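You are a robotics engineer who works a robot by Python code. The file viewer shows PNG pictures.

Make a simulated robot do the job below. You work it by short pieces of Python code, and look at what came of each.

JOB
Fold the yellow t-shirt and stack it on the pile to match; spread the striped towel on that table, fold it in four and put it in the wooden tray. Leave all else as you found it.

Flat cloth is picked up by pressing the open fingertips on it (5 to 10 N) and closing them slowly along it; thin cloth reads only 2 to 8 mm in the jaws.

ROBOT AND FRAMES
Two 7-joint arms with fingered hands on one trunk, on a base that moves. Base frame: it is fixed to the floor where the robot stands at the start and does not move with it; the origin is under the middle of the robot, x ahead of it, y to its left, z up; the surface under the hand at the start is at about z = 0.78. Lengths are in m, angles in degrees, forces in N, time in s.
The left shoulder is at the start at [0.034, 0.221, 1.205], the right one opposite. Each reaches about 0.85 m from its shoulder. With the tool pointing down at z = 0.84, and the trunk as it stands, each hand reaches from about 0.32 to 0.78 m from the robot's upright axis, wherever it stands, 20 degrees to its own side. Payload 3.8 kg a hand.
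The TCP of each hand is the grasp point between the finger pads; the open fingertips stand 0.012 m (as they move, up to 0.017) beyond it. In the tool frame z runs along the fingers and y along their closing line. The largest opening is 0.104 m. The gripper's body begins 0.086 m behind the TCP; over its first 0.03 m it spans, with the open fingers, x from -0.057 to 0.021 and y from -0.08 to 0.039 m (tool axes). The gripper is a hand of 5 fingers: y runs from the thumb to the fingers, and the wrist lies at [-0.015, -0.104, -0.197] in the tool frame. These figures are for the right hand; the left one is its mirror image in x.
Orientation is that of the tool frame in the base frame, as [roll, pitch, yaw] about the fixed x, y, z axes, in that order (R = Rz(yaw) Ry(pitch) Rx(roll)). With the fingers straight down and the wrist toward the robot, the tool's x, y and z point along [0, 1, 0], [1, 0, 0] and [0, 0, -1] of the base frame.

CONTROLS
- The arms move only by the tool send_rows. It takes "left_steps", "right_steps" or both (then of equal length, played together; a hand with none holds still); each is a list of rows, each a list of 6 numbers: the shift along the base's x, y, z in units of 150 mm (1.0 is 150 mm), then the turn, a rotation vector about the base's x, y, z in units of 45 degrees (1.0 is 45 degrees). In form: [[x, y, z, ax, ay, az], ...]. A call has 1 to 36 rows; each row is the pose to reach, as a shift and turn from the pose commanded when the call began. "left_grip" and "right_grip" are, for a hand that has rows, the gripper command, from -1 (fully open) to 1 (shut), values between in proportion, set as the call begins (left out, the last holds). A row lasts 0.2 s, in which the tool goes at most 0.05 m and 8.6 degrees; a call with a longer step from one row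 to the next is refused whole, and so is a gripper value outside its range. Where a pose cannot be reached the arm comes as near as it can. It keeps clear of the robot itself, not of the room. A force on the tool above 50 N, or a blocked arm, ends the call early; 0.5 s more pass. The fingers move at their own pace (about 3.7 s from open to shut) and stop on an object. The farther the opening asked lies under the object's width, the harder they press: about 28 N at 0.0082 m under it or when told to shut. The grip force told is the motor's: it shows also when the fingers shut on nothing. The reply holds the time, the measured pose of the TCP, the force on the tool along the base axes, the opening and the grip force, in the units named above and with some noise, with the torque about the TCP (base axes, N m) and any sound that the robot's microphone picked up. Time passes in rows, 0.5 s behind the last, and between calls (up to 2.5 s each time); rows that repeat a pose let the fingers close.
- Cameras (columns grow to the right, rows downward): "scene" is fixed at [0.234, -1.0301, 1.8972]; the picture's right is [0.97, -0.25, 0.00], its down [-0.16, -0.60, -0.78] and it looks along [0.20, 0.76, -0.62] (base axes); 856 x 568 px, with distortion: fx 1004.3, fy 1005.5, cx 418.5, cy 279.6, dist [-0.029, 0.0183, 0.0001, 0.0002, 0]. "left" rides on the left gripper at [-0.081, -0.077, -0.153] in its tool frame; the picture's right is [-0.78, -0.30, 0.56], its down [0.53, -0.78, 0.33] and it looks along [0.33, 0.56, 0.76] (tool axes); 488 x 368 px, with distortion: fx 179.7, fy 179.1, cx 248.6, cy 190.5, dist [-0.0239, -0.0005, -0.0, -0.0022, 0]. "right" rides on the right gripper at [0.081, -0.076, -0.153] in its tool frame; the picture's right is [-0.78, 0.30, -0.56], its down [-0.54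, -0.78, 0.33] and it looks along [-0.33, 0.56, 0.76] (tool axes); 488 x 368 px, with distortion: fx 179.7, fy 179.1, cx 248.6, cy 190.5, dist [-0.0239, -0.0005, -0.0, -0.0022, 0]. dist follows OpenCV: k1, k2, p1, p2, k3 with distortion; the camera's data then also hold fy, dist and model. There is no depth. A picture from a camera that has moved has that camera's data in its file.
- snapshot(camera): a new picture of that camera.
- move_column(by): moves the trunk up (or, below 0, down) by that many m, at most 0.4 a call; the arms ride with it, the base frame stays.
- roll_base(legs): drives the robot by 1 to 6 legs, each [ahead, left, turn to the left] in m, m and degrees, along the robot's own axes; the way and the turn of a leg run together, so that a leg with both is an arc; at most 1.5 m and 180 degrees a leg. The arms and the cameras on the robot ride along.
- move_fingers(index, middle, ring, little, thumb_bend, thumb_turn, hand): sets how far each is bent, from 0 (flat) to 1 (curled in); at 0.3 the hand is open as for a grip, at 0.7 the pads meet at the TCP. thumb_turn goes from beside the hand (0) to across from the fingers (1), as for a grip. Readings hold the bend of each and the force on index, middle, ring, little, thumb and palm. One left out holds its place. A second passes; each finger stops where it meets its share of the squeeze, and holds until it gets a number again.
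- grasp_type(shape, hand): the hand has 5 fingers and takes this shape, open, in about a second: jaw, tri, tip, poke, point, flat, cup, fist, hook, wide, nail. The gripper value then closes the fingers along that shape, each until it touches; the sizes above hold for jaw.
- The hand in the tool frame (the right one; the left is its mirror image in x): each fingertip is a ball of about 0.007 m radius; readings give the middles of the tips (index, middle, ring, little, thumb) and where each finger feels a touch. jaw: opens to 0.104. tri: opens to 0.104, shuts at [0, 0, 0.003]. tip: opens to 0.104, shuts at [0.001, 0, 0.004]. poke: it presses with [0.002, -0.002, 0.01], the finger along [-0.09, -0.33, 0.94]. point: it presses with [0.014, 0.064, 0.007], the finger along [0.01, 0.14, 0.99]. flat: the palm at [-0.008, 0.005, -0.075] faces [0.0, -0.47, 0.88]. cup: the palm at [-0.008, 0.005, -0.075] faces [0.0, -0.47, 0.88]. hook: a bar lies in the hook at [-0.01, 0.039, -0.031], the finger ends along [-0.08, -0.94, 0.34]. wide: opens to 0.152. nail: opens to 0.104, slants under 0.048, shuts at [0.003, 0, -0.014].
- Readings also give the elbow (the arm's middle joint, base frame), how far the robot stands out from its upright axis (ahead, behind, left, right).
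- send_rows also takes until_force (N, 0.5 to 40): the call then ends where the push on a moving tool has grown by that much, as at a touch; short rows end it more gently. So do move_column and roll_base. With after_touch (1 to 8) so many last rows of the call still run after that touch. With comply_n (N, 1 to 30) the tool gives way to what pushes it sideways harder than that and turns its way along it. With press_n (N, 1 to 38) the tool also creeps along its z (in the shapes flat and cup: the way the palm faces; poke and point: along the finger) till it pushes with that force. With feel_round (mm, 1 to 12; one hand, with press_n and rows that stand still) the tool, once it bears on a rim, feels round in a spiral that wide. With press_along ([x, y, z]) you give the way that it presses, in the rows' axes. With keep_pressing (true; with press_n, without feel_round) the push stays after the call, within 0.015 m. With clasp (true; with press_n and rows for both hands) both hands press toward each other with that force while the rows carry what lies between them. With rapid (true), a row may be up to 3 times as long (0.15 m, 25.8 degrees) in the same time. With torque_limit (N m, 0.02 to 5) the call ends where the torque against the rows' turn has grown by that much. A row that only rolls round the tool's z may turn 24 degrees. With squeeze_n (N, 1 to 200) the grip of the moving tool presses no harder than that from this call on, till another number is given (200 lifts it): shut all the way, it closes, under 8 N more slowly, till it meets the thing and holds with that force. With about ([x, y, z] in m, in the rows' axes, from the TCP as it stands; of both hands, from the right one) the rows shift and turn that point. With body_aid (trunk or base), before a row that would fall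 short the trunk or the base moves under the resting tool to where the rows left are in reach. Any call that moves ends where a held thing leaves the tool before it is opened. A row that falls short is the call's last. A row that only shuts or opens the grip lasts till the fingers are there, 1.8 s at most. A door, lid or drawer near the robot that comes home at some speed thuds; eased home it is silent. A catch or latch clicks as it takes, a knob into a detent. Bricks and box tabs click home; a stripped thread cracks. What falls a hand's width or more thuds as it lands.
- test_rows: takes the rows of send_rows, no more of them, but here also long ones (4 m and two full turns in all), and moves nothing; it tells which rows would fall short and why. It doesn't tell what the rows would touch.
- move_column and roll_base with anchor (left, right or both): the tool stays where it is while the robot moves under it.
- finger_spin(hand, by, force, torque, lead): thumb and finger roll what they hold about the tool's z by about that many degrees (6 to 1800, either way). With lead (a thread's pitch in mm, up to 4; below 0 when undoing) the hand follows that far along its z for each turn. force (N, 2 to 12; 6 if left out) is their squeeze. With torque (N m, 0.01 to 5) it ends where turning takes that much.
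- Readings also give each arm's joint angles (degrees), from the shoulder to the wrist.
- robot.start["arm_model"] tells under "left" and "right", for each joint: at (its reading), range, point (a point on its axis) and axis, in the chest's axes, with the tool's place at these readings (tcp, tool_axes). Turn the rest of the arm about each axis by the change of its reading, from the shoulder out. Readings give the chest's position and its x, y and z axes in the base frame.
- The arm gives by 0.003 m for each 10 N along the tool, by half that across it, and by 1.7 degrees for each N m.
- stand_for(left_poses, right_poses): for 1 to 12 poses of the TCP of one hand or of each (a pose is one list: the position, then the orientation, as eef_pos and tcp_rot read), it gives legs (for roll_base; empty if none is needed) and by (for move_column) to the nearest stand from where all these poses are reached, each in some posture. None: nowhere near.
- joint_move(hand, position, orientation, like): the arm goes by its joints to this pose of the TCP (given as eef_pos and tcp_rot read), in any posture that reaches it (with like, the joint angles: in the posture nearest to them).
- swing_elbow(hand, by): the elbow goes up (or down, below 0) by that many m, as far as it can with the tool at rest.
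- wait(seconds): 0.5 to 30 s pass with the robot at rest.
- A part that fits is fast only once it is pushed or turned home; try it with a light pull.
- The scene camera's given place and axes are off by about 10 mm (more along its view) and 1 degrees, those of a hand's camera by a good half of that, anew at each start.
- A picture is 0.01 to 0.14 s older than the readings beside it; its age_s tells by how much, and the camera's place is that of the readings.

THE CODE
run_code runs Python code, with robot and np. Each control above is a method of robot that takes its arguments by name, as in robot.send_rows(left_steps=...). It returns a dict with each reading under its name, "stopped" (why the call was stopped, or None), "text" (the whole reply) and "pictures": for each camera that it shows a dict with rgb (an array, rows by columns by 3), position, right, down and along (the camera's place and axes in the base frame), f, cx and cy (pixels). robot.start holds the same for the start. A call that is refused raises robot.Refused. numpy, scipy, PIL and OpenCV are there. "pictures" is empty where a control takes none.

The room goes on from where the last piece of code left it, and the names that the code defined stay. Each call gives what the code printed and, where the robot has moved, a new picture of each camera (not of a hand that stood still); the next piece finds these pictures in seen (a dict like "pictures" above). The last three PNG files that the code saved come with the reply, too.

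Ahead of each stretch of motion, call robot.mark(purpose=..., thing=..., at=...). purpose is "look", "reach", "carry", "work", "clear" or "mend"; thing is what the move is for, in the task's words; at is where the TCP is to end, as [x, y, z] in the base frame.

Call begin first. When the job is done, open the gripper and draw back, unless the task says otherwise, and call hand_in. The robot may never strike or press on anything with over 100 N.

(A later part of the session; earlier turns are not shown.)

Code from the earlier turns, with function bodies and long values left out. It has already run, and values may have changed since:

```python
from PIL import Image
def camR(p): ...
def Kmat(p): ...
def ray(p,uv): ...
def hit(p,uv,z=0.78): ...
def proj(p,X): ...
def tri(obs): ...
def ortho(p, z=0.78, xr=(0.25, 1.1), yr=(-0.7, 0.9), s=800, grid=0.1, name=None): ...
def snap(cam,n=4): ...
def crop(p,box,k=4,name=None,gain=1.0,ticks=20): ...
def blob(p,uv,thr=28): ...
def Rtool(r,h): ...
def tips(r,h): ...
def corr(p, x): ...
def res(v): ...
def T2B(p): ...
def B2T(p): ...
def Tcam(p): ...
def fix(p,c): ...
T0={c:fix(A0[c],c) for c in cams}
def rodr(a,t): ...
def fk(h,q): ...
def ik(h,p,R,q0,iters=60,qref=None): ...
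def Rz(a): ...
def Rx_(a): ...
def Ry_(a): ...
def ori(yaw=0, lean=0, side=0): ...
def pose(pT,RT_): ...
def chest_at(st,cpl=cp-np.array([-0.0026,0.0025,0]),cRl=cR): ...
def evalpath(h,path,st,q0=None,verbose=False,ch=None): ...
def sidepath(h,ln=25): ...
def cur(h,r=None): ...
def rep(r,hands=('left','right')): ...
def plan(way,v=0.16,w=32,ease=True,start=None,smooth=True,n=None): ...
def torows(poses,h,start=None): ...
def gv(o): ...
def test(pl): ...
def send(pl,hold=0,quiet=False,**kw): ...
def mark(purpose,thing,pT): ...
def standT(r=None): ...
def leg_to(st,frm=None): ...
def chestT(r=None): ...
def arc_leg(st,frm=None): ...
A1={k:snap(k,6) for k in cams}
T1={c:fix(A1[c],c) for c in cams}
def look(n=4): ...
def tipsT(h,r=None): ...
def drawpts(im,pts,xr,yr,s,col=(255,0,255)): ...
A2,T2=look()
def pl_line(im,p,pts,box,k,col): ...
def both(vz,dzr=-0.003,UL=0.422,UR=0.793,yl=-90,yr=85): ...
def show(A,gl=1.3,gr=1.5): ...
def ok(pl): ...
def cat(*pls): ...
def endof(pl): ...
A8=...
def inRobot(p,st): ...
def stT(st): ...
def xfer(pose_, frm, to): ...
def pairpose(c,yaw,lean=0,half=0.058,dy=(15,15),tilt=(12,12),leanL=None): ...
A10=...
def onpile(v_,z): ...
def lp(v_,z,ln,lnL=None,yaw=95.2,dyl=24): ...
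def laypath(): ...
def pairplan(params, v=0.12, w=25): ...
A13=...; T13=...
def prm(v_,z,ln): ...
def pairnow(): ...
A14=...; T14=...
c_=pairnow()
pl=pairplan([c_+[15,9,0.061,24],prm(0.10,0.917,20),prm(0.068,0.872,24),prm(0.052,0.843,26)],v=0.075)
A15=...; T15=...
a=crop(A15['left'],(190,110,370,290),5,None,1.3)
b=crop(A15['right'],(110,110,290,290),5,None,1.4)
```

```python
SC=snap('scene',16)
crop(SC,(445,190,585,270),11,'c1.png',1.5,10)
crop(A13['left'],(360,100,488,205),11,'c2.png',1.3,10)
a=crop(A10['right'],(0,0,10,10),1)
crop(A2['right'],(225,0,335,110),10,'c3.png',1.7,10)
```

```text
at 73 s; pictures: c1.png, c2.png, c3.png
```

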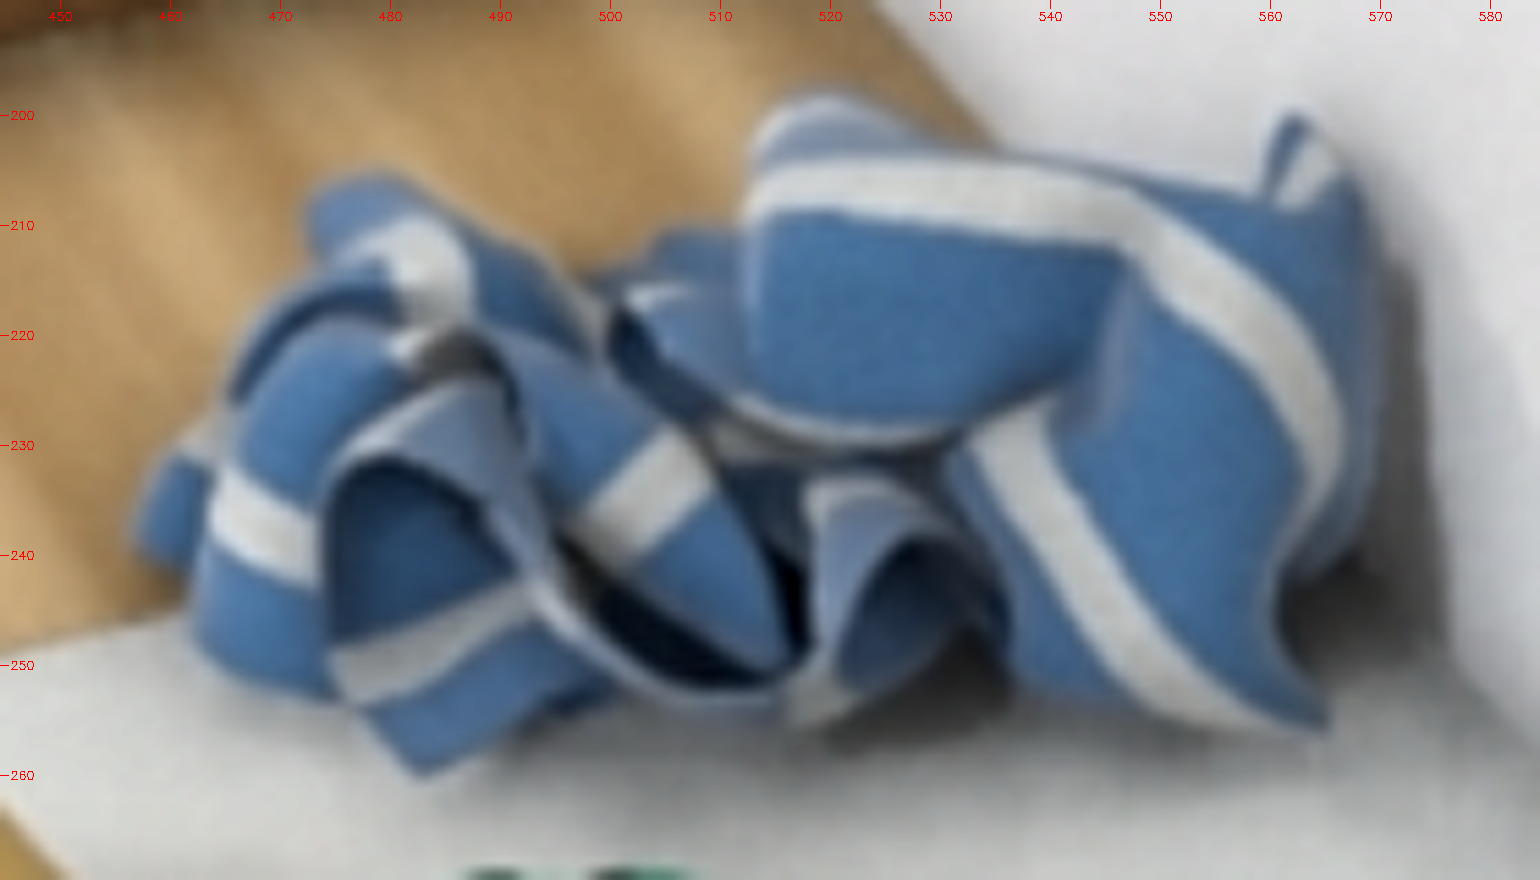

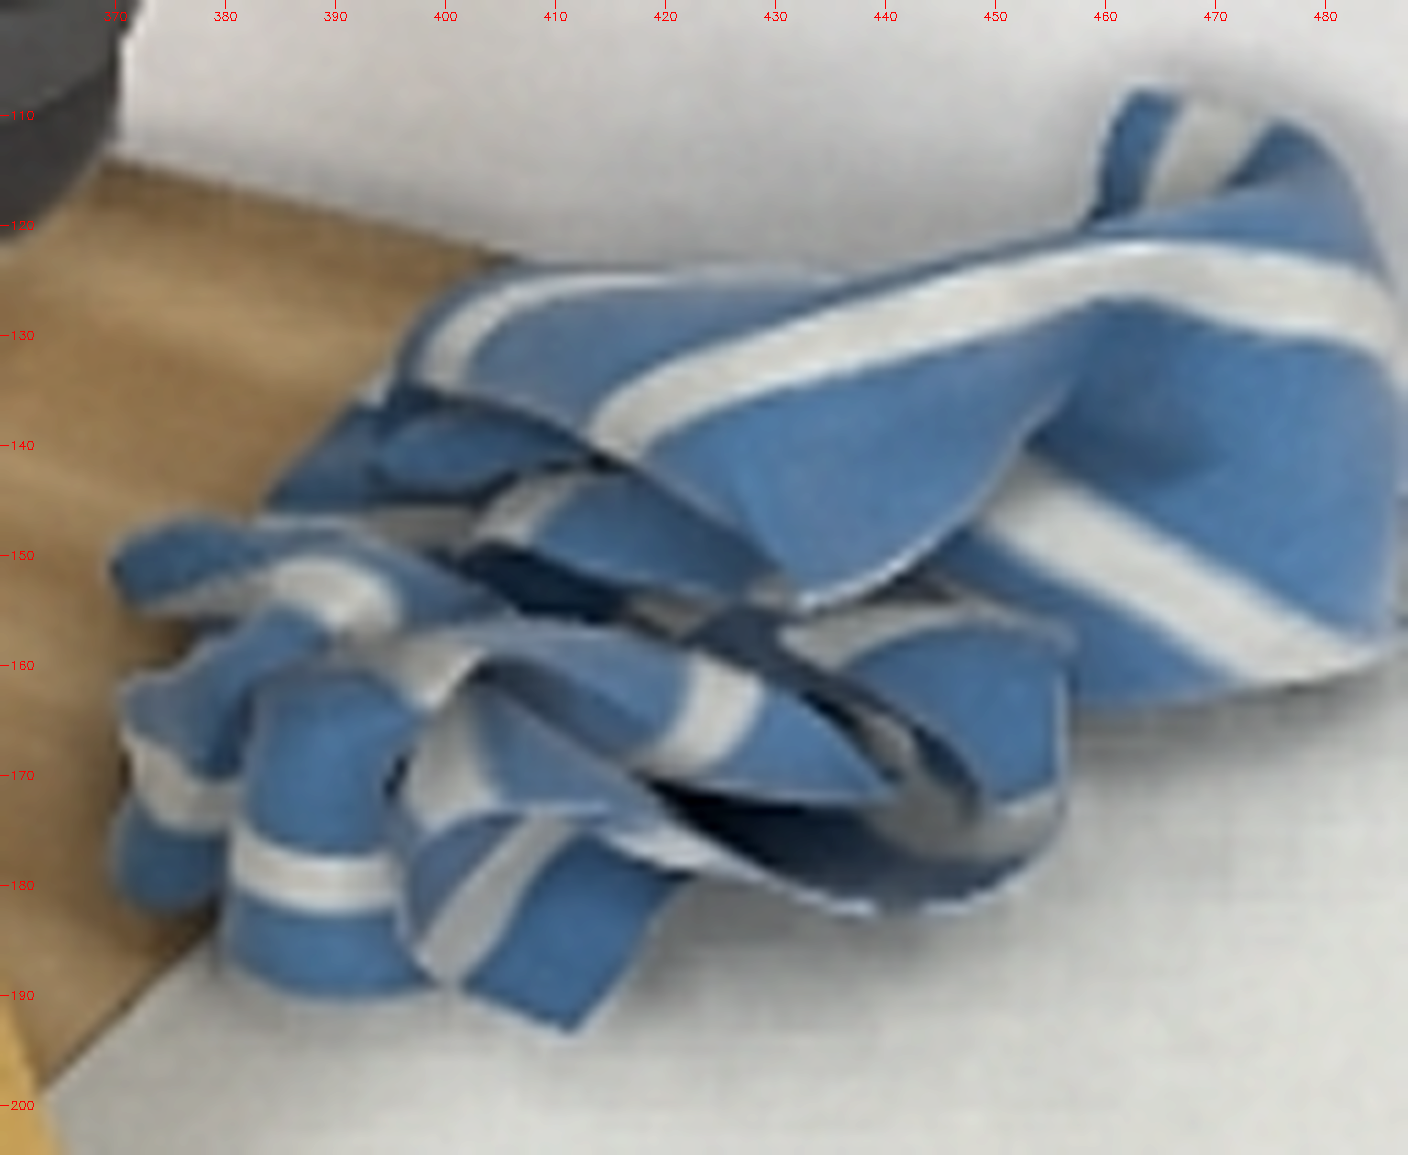

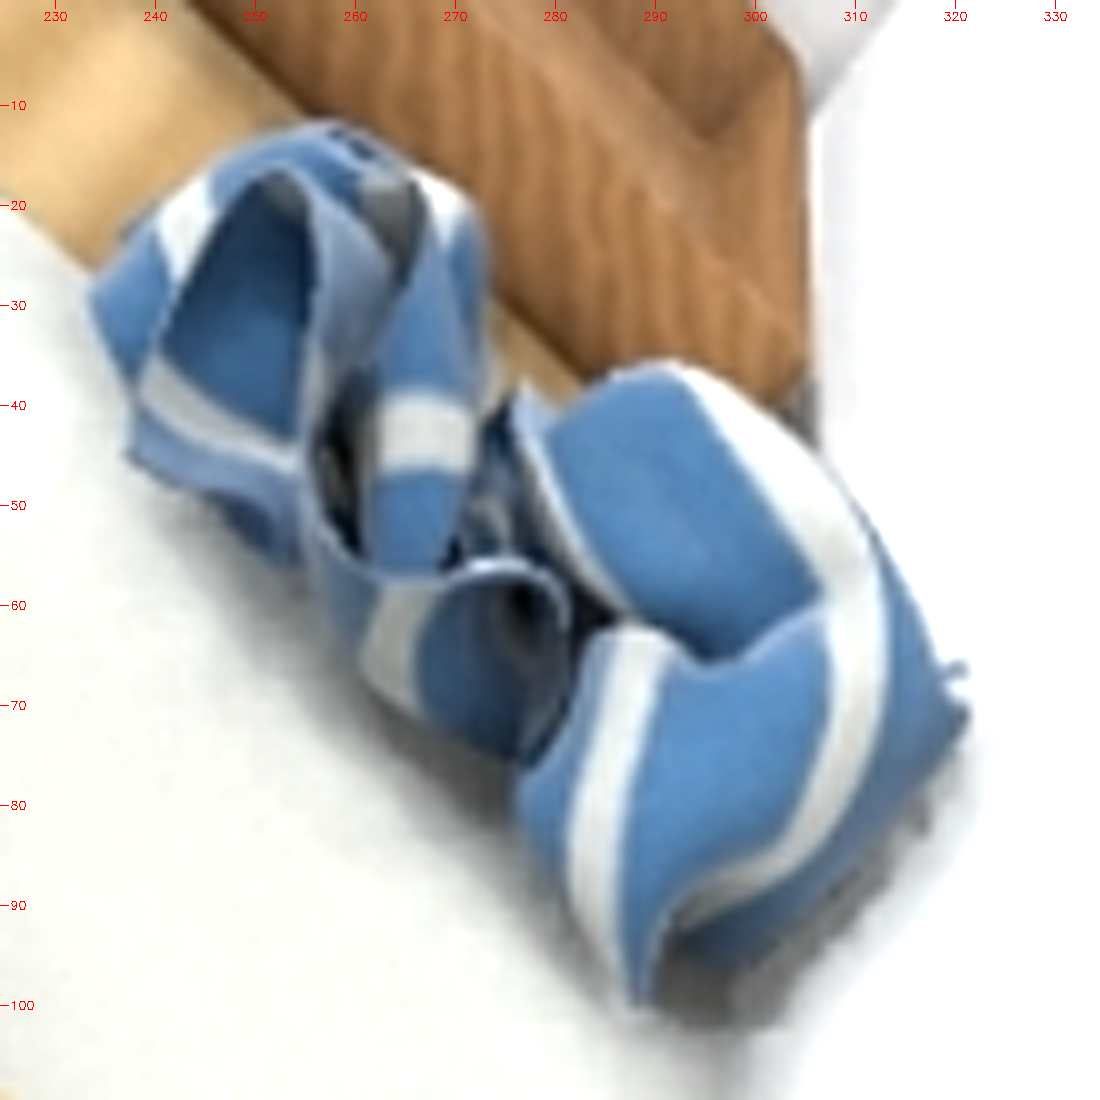

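```python
TS=fix(SC,'scene')
for nm,ob in [('B',[(TS,(483,260.2)),(T13['left'],(411.5,193.3)),(T1['right'],(129,141.5)),(T2['right'],(237,45))]),
              ('stripe1 edge',[(TS,(476,251.5)),(T13['left'],(399.5,187.5)),(T1['right'],(121,131.5)),(T2['right'],(238.7,38))]),
              ('loop top',[(TS,(479,230.5)),(T13['left'],(400,174.5)),(T1['right'],(121,115.5)),(T2['right'],(252,16.5))]),
              ('stripe3',[(TS,(495,245)),(T13['left'],(418,176.5)),(T2['right'],(255,37))]),
              ('stripe4',[(TS,(518,251)),(T13['left'],(452,174)),(T2['right'],(265,58))]),
              ('A',[(TS,(565,255.7)),(T1['right'],(198.5,141.5)),(T2['right'],(288.5,100.5))]),
              ('C',[(TS,(562,199.7)),(T13['left'],(462,107.7)),(T1['right'],(201,95))]),
              ('2nd loop low',[(TS,(463,248)),(T13['left'],(380,187)),(T2['right'],(233.5,29))]),
              ]: print(nm,tri(ob))
crop(A1['left'],(130,10,300,190),7,'c1.png',1.3,10)
crop(A8['right'],(200,0,310,160),8,'c2.png',1.5,10)
crop(A13['right'],(225,295,335,368),11,'c3.png',1.5,10)
```

```text
B (array([0.7182, 0.2731, 0.7762]), array([0.001 , 0.0024, 0.0024, 0.0015]))
stripe1 edge (array([0.7153, 0.2959, 0.7801]), array([0.0005, 0.002 , 0.0024, 0.0008]))
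loop top (array([0.7186, 0.3007, 0.8225]), array([0.004 , 0.0046, 0.0016, 0.0018]))
stripe3 (array([0.7405, 0.2788, 0.8043]), array([0.0056, 0.0034, 0.0041]))
stripe4 (array([0.7722, 0.2431, 0.8034]), array([0.0025, 0.0013, 0.0019]))
A (array([0.8614, 0.2249, 0.7777]), array([0.001 , 0.0009, 0.0009]))
C (array([0.8922, 0.3017, 0.8434]), array([0.0009, 0.0018, 0.0016]))
2nd loop low (array([0.6989, 0.3252, 0.7743]), array([0.0031, 0.0022, 0.0015]))
at 73 s; pictures: c1.png, c2.png, c3.png
```

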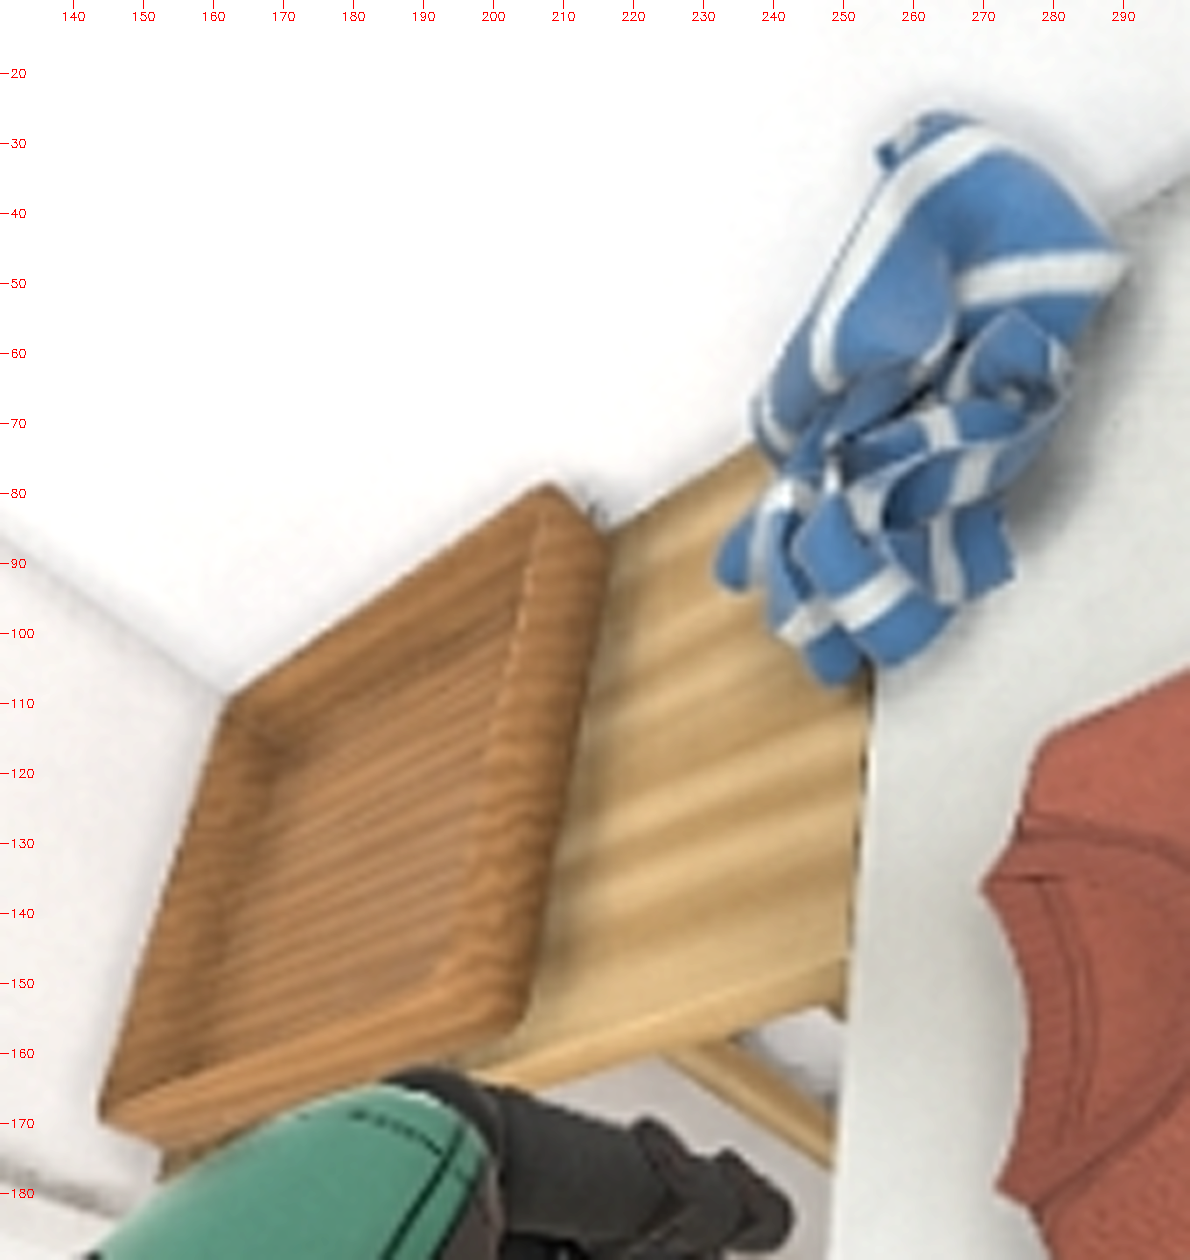

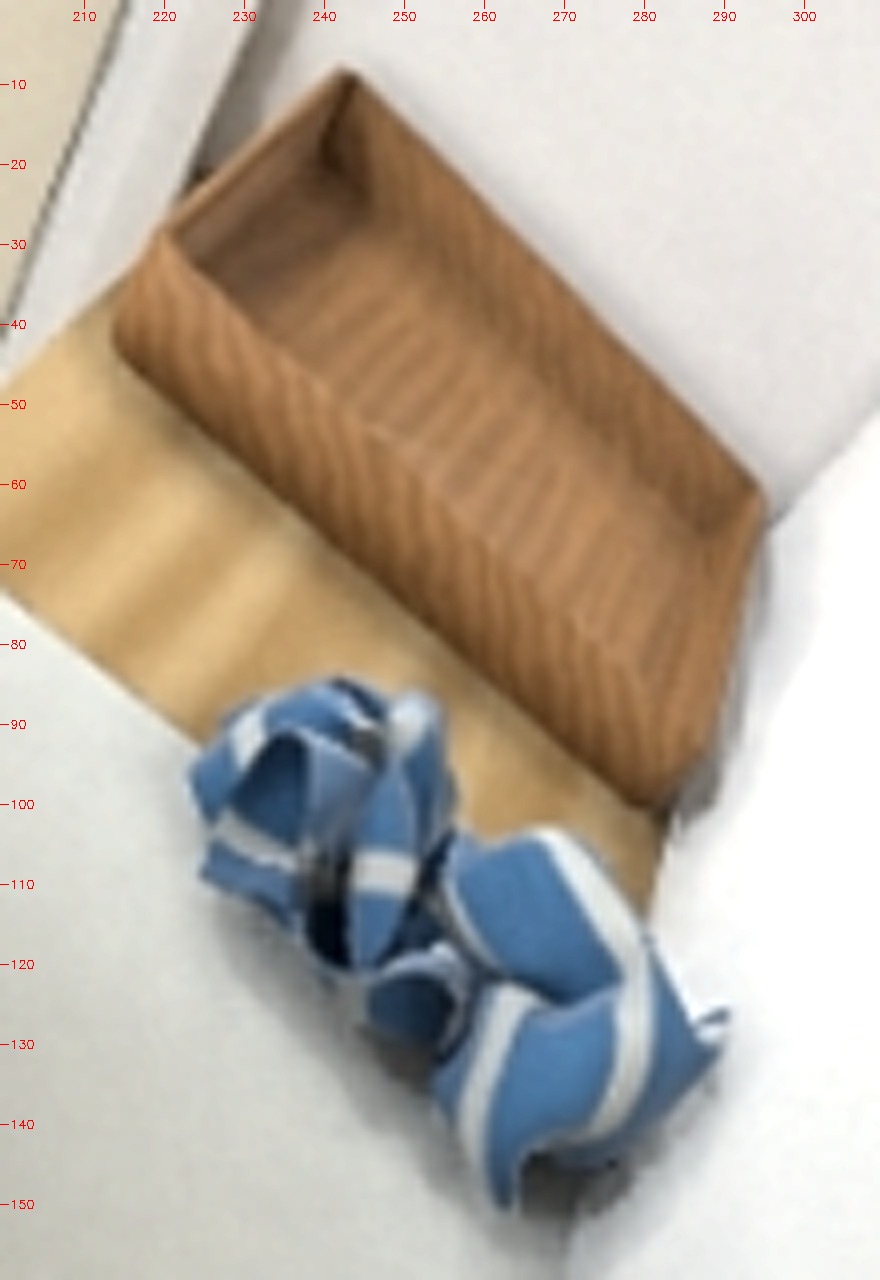

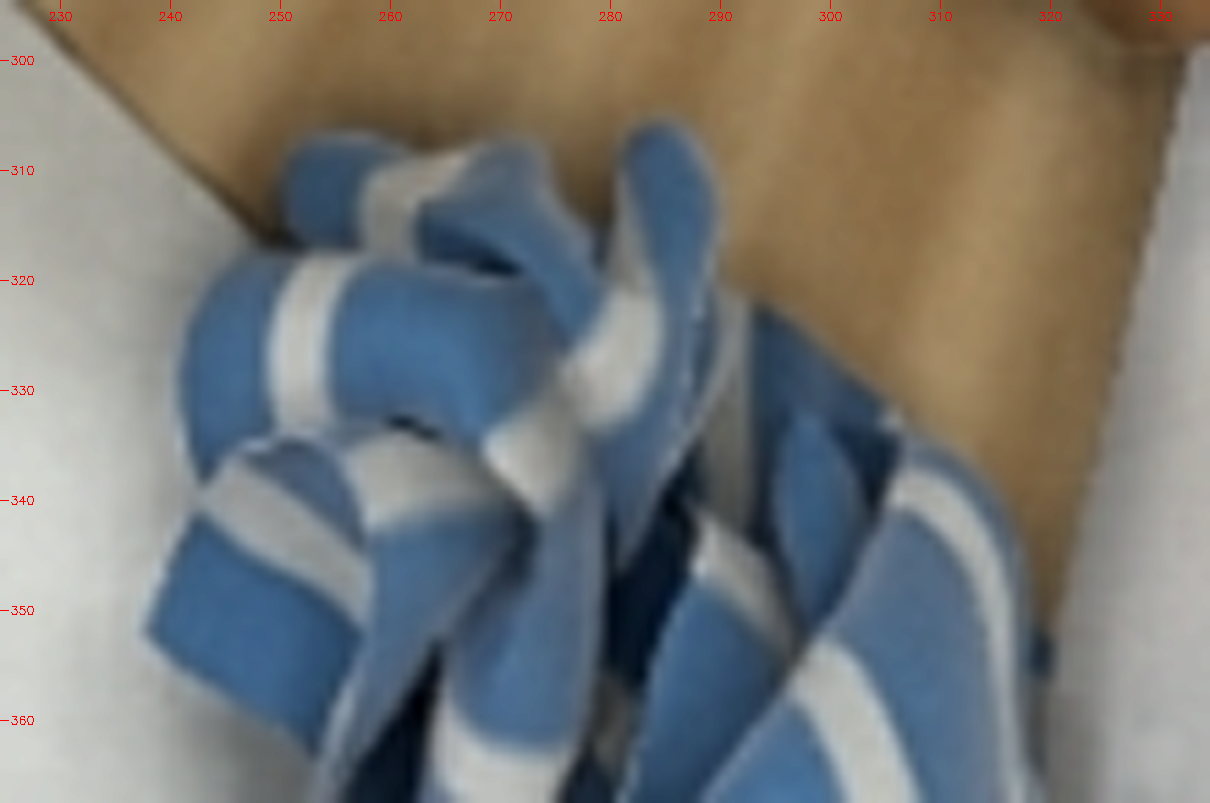

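```python
(pL,RL),(pR,RR)=cur('left'),cur('right')
p1=plan({'left':[(pL+[-0.001,-0.004,0.005],RL),(pL+[-0.001,-0.014,0.010],RL)],'right':[(pR+[-0.001,-0.004,0.003],RR),(pR+[-0.001,-0.014,0.007],RR)]},n=6,ease=False)
p2=plan({'left':[(pL+[-0.005,-0.02,0.06],RL),((0.44,0.11,0.98),ori(68,10)),((0.42,0.22,1.0),ori(66,10))],
         'right':[(pR+[0.006,-0.028,0.055],RR),((0.615,-0.05,0.97),ori(88,14)),((0.63,-0.10,1.01),ori(66,8))]},v=0.14,w=32,start=endof(p1))
pl=cat(p1,p2);print(len(pl['left']))
if ok(pl):
    mark('clear','yellow t-shirt',(0.63,-0.10,1.01))
    r=send(pl,left_grip=gv(0.05),right_grip=gv(0.05))
    A16,T16=look();show(A16)
    xr,yr,s=(0.35,0.7),(-0.03,0.33),1700
    ims=[ortho(T16[c],z=0.83,xr=xr,yr=yr,s=s,grid=0.05) for c in ('left','right','scene')]
    Image.fromarray(np.hstack(ims)).save('c2.png')
```

```text
19
t 77.0 stopped: None
 left: pT [0.4202 0.2208 0.9979] zaxis [ 0.07  0.15 -0.99] yaxis [0.4  0.9  0.17] F [-0.2 -0.5 -0.5] open 0.0498 gf 0.1 ff [0.1, 0.0, 0.0, 0.0, 0.0, 0.1]
    q [43.6, 3.5, -47.9, 109.2, -11.2, -110.4, 56.3] elbowT [0.085 0.161 0.99 ]
 right: pT [ 0.631  -0.0995  1.0096] zaxis [ 0.05  0.13 -0.99] yaxis [0.41 0.9  0.14] F [ 0.1 -0.1  0.2] open 0.0502 gf 0.1 ff [0.0, 0.0, 0.0, 0.1, 0.0, 0.0]
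    q [-35.6, 57.0, 50.6, 132.9, 74.5, -65.1, 0.3] elbowT [ 0.438 -0.498  1.086]
left joints allow a turn about the tool's z of: [250.0, -10.0] |right joints allow a turn about the tool's z of: [160.0, -190.0]
at 77 s; pictures: scene, right, left, c1.png, c2.png
```

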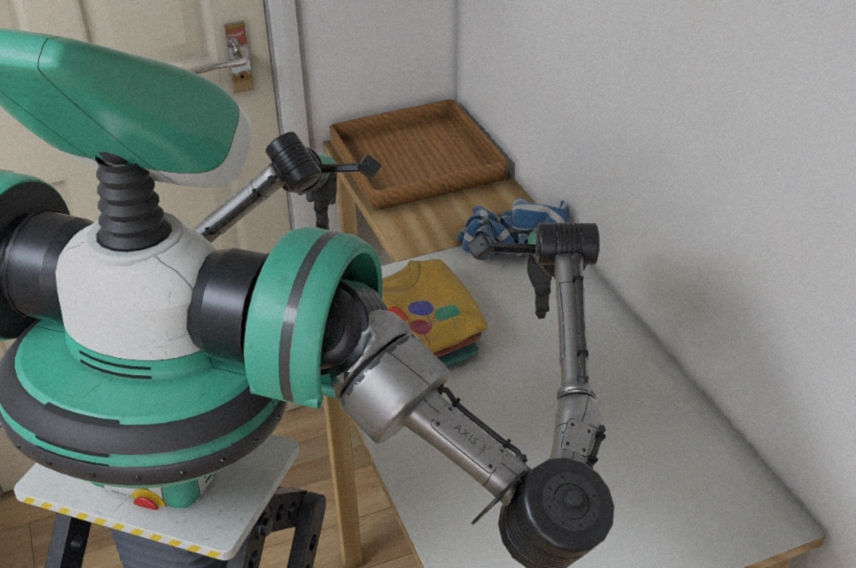

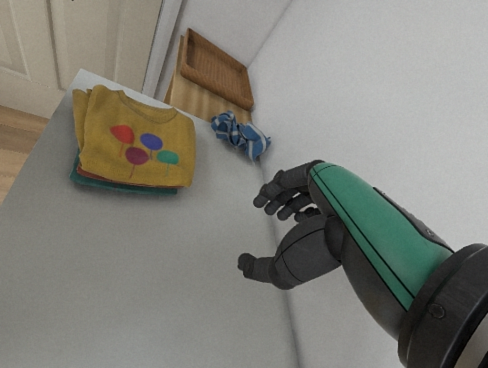

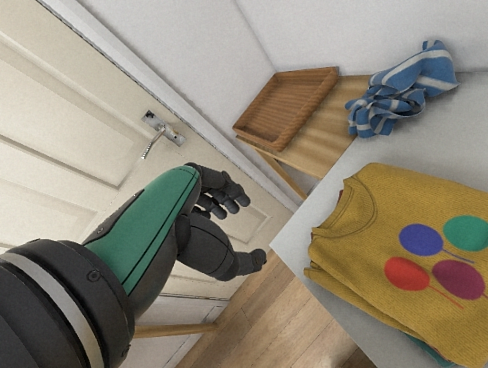

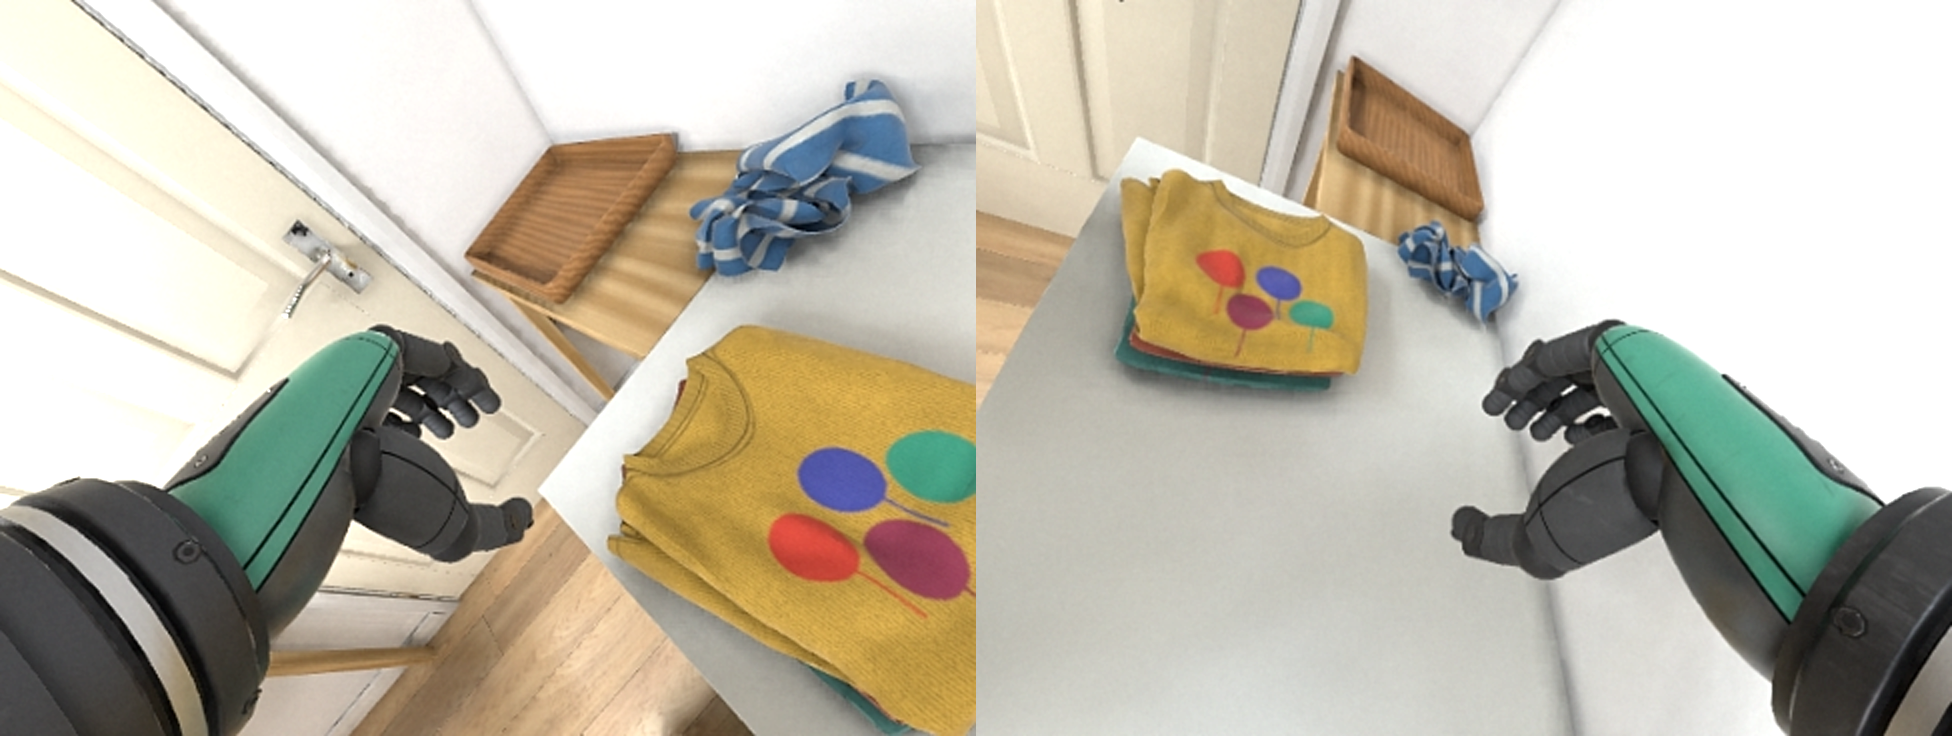

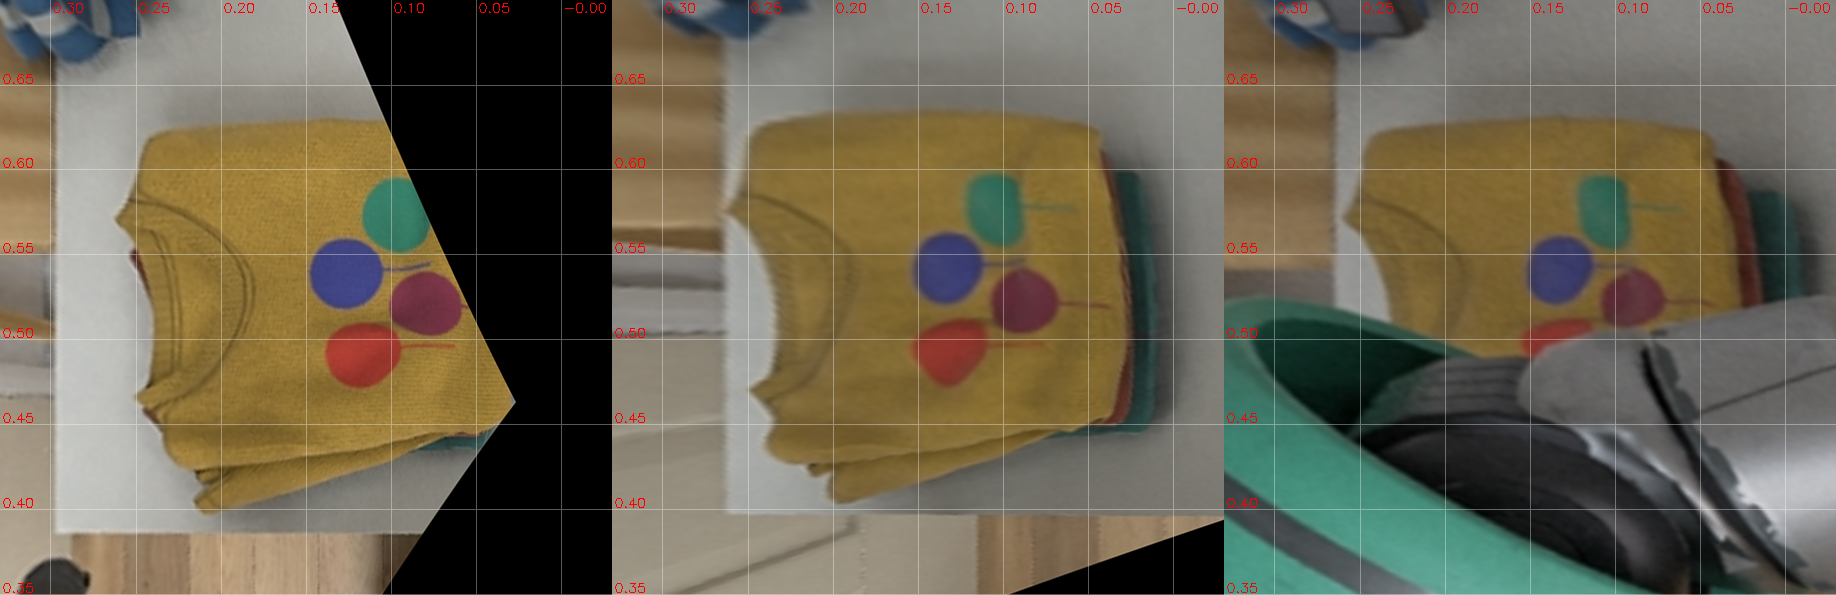

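```python
A16,T16=look(8)
crop(A16['left'],(285,150,488,368),6,'c1.png',1.3,10)
crop(A16['right'],(55,70,210,205),9,'c2.png',1.5,10)
for nm,l_,r_ in [('hem corner',(304.5,272),(72.5,91)),('near shoulder',(308,250),(94,86)),('neck near',(311.5,227),(123,90.5)),('neck far',(343.5,179),(173,107.5)),('far shoulder',(370,162),(191,118))]:
    print(nm,tri([(T16['left'],l_),(T16['right'],r_)]))
for nm,l_,r_,s_ in [('red',(406,273),(121,134),None),('blue',(421,239),(151,141),(420,308)),('purple',(457,278),(137,155),(420,326))]:
    ob=[(T16['left'],blob(A16['left'],l_)[:2]),(T16['right'],blob(A16['right'],r_)[:2])]
    if s_: ob.append((T16['scene'],blob(A16['scene'],s_)[:2]))
    print(nm,tri(ob))
```

```text
hem corner (array([0.3961, 0.2205, 0.8038]), array([0.0003, 0.0003]))
near shoulder (array([0.4294, 0.2298, 0.8276]), array([0.0023, 0.0023]))
neck near (array([0.4694, 0.2551, 0.823 ]), array([0.0025, 0.0025]))
neck far (array([0.575 , 0.2642, 0.8262]), array([0.0015, 0.0015]))
far shoulder (array([0.6178, 0.2402, 0.8364]), array([0.0017, 0.0017]))
red (array([0.4917, 0.1141, 0.8474]), array([0.0022, 0.0022]))
blue (array([0.5389, 0.125 , 0.8364]), array([0.0017, 0.0022, 0.0005]))
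purple (array([0.5199, 0.0791, 0.8397]), array([0.0013, 0.0016, 0.0003]))
at 77 s; pictures: c1.png, c2.png
```

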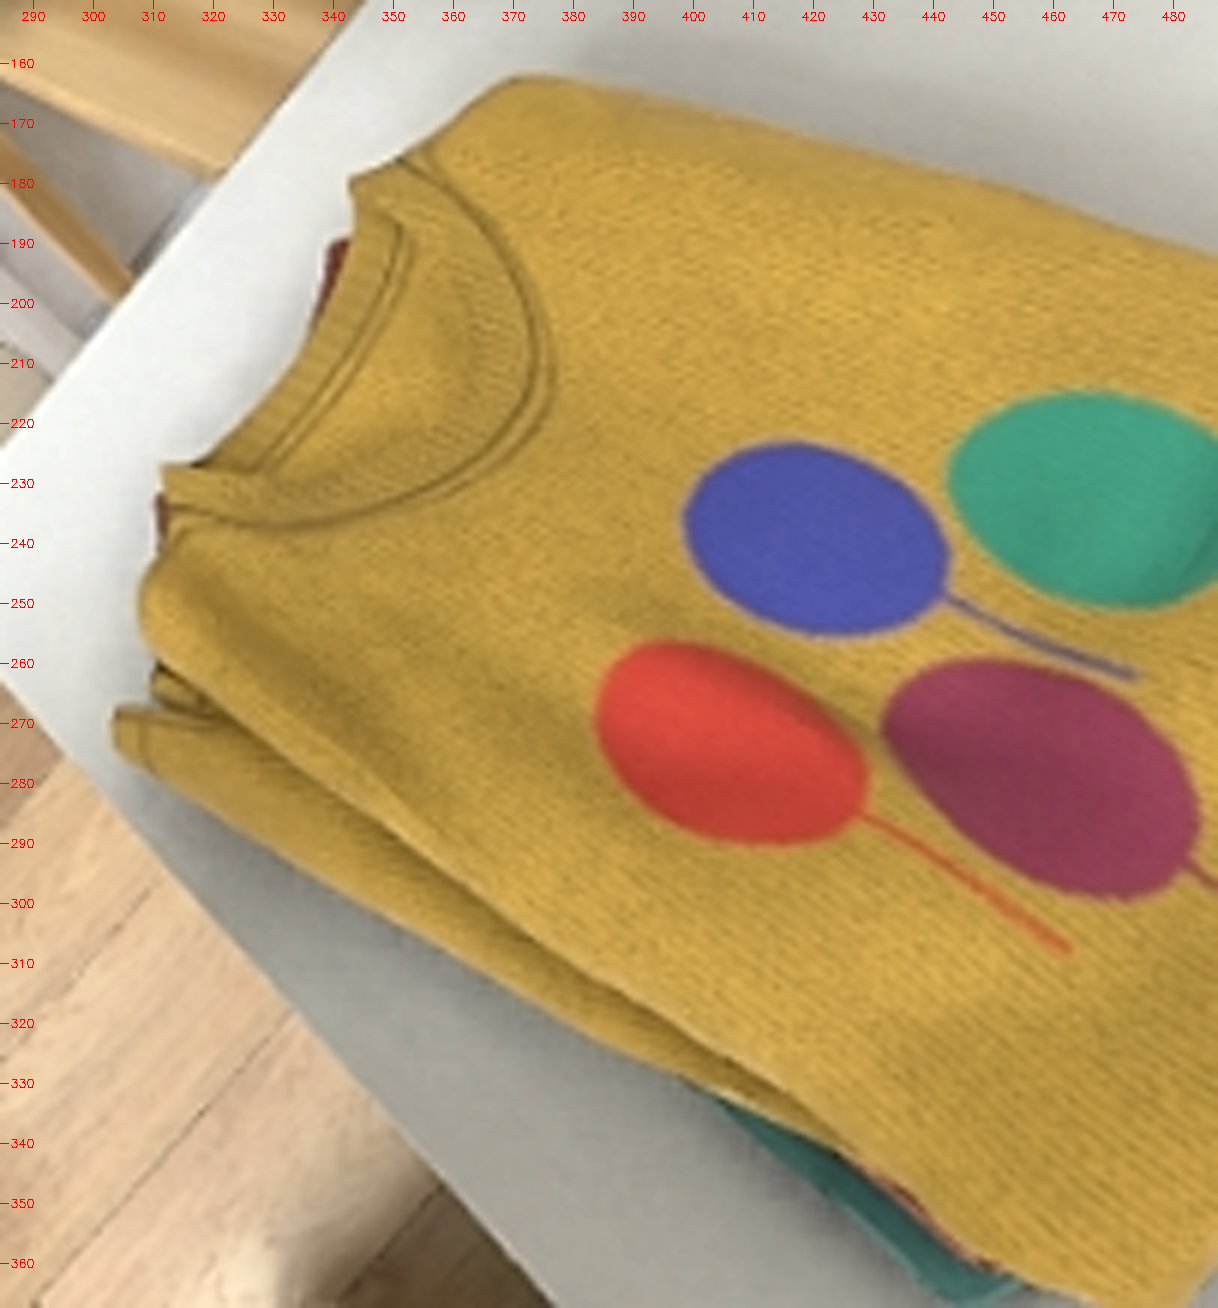

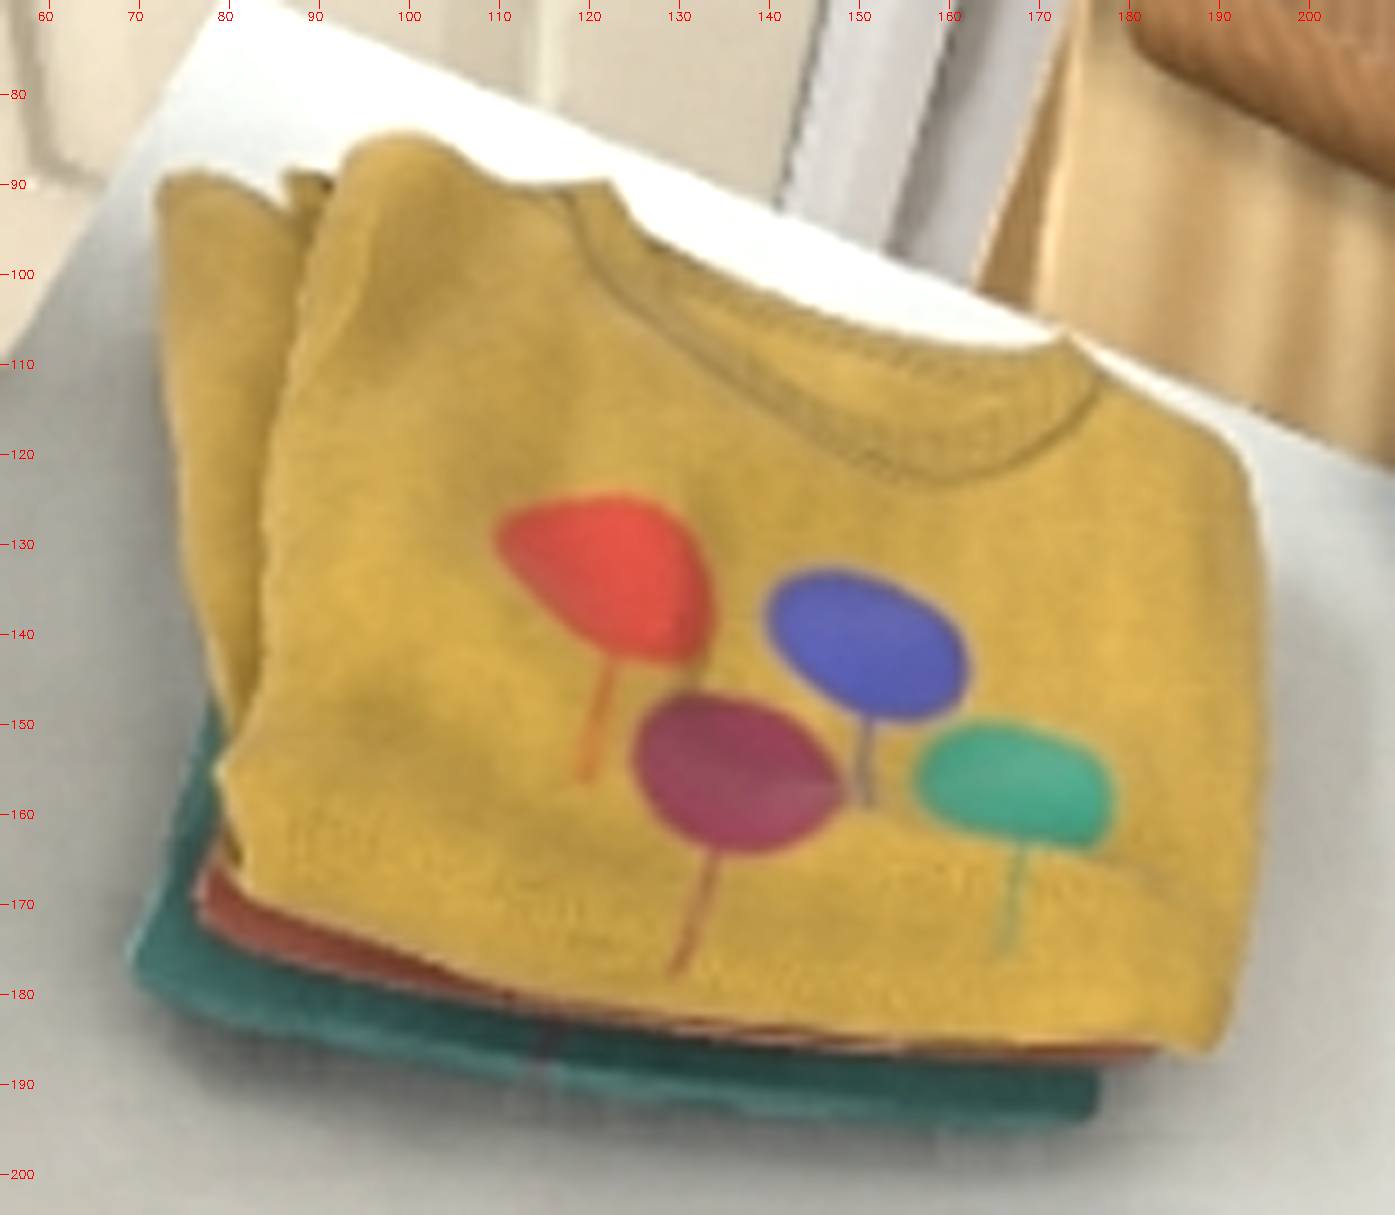

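```python
Rn=ori(12,32)
tipoff=Rn@np.array([0.011,0.012,0.004])   # middle fingertip at 0.01 opening
def tcp_for(tip): return np.array(tip)-tipoff
pre_=tcp_for((0.376,0.192,0.797));print(pre_)
pl=plan({'left':[((0.375,0.20,0.92),ori(38,22)),((0.36,0.185,0.84),ori(17,30)),(pre_,Rn)]},v=0.14,w=34)
print(len(pl['left']))
if ok(pl):
    mark('mend','yellow t-shirt',pre_)
    r=send(pl,left_grip=gv(0.012))
    print(tipsT('left'))
    A17,T17=look();show(A17)
    crop(A17['left'],(170,90,400,300),5,'c2.png',1.3,10)
```

```text
[0.3663 0.1787 0.794 ]
12
t 80.3 stopped: None
 left: pT [0.3664 0.1785 0.7931] zaxis [ 0.52  0.1  -0.85] yaxis [0.83 0.18 0.53] F [-0.1 -0.3  0. ] open 0.0122 gf 0.1 ff [0.0, 0.0, 0.0, 0.1, 0.0, 0.0]
    q [14.8, 42.2, -55.6, 111.7, -19.3, -21.1, 55.6] elbowT [-0.146  0.17   0.979]
left joints allow a turn about the tool's z of: [290.0, -70.0]
[[0.3803 0.1756 0.7972]
 [0.3773 0.1924 0.7964]
 [0.3705 0.2083 0.7989]
 [0.3639 0.2224 0.8114]
 [0.3564 0.1763 0.7827]]
at 80 s; pictures: scene, left, c1.png, c2.png
```

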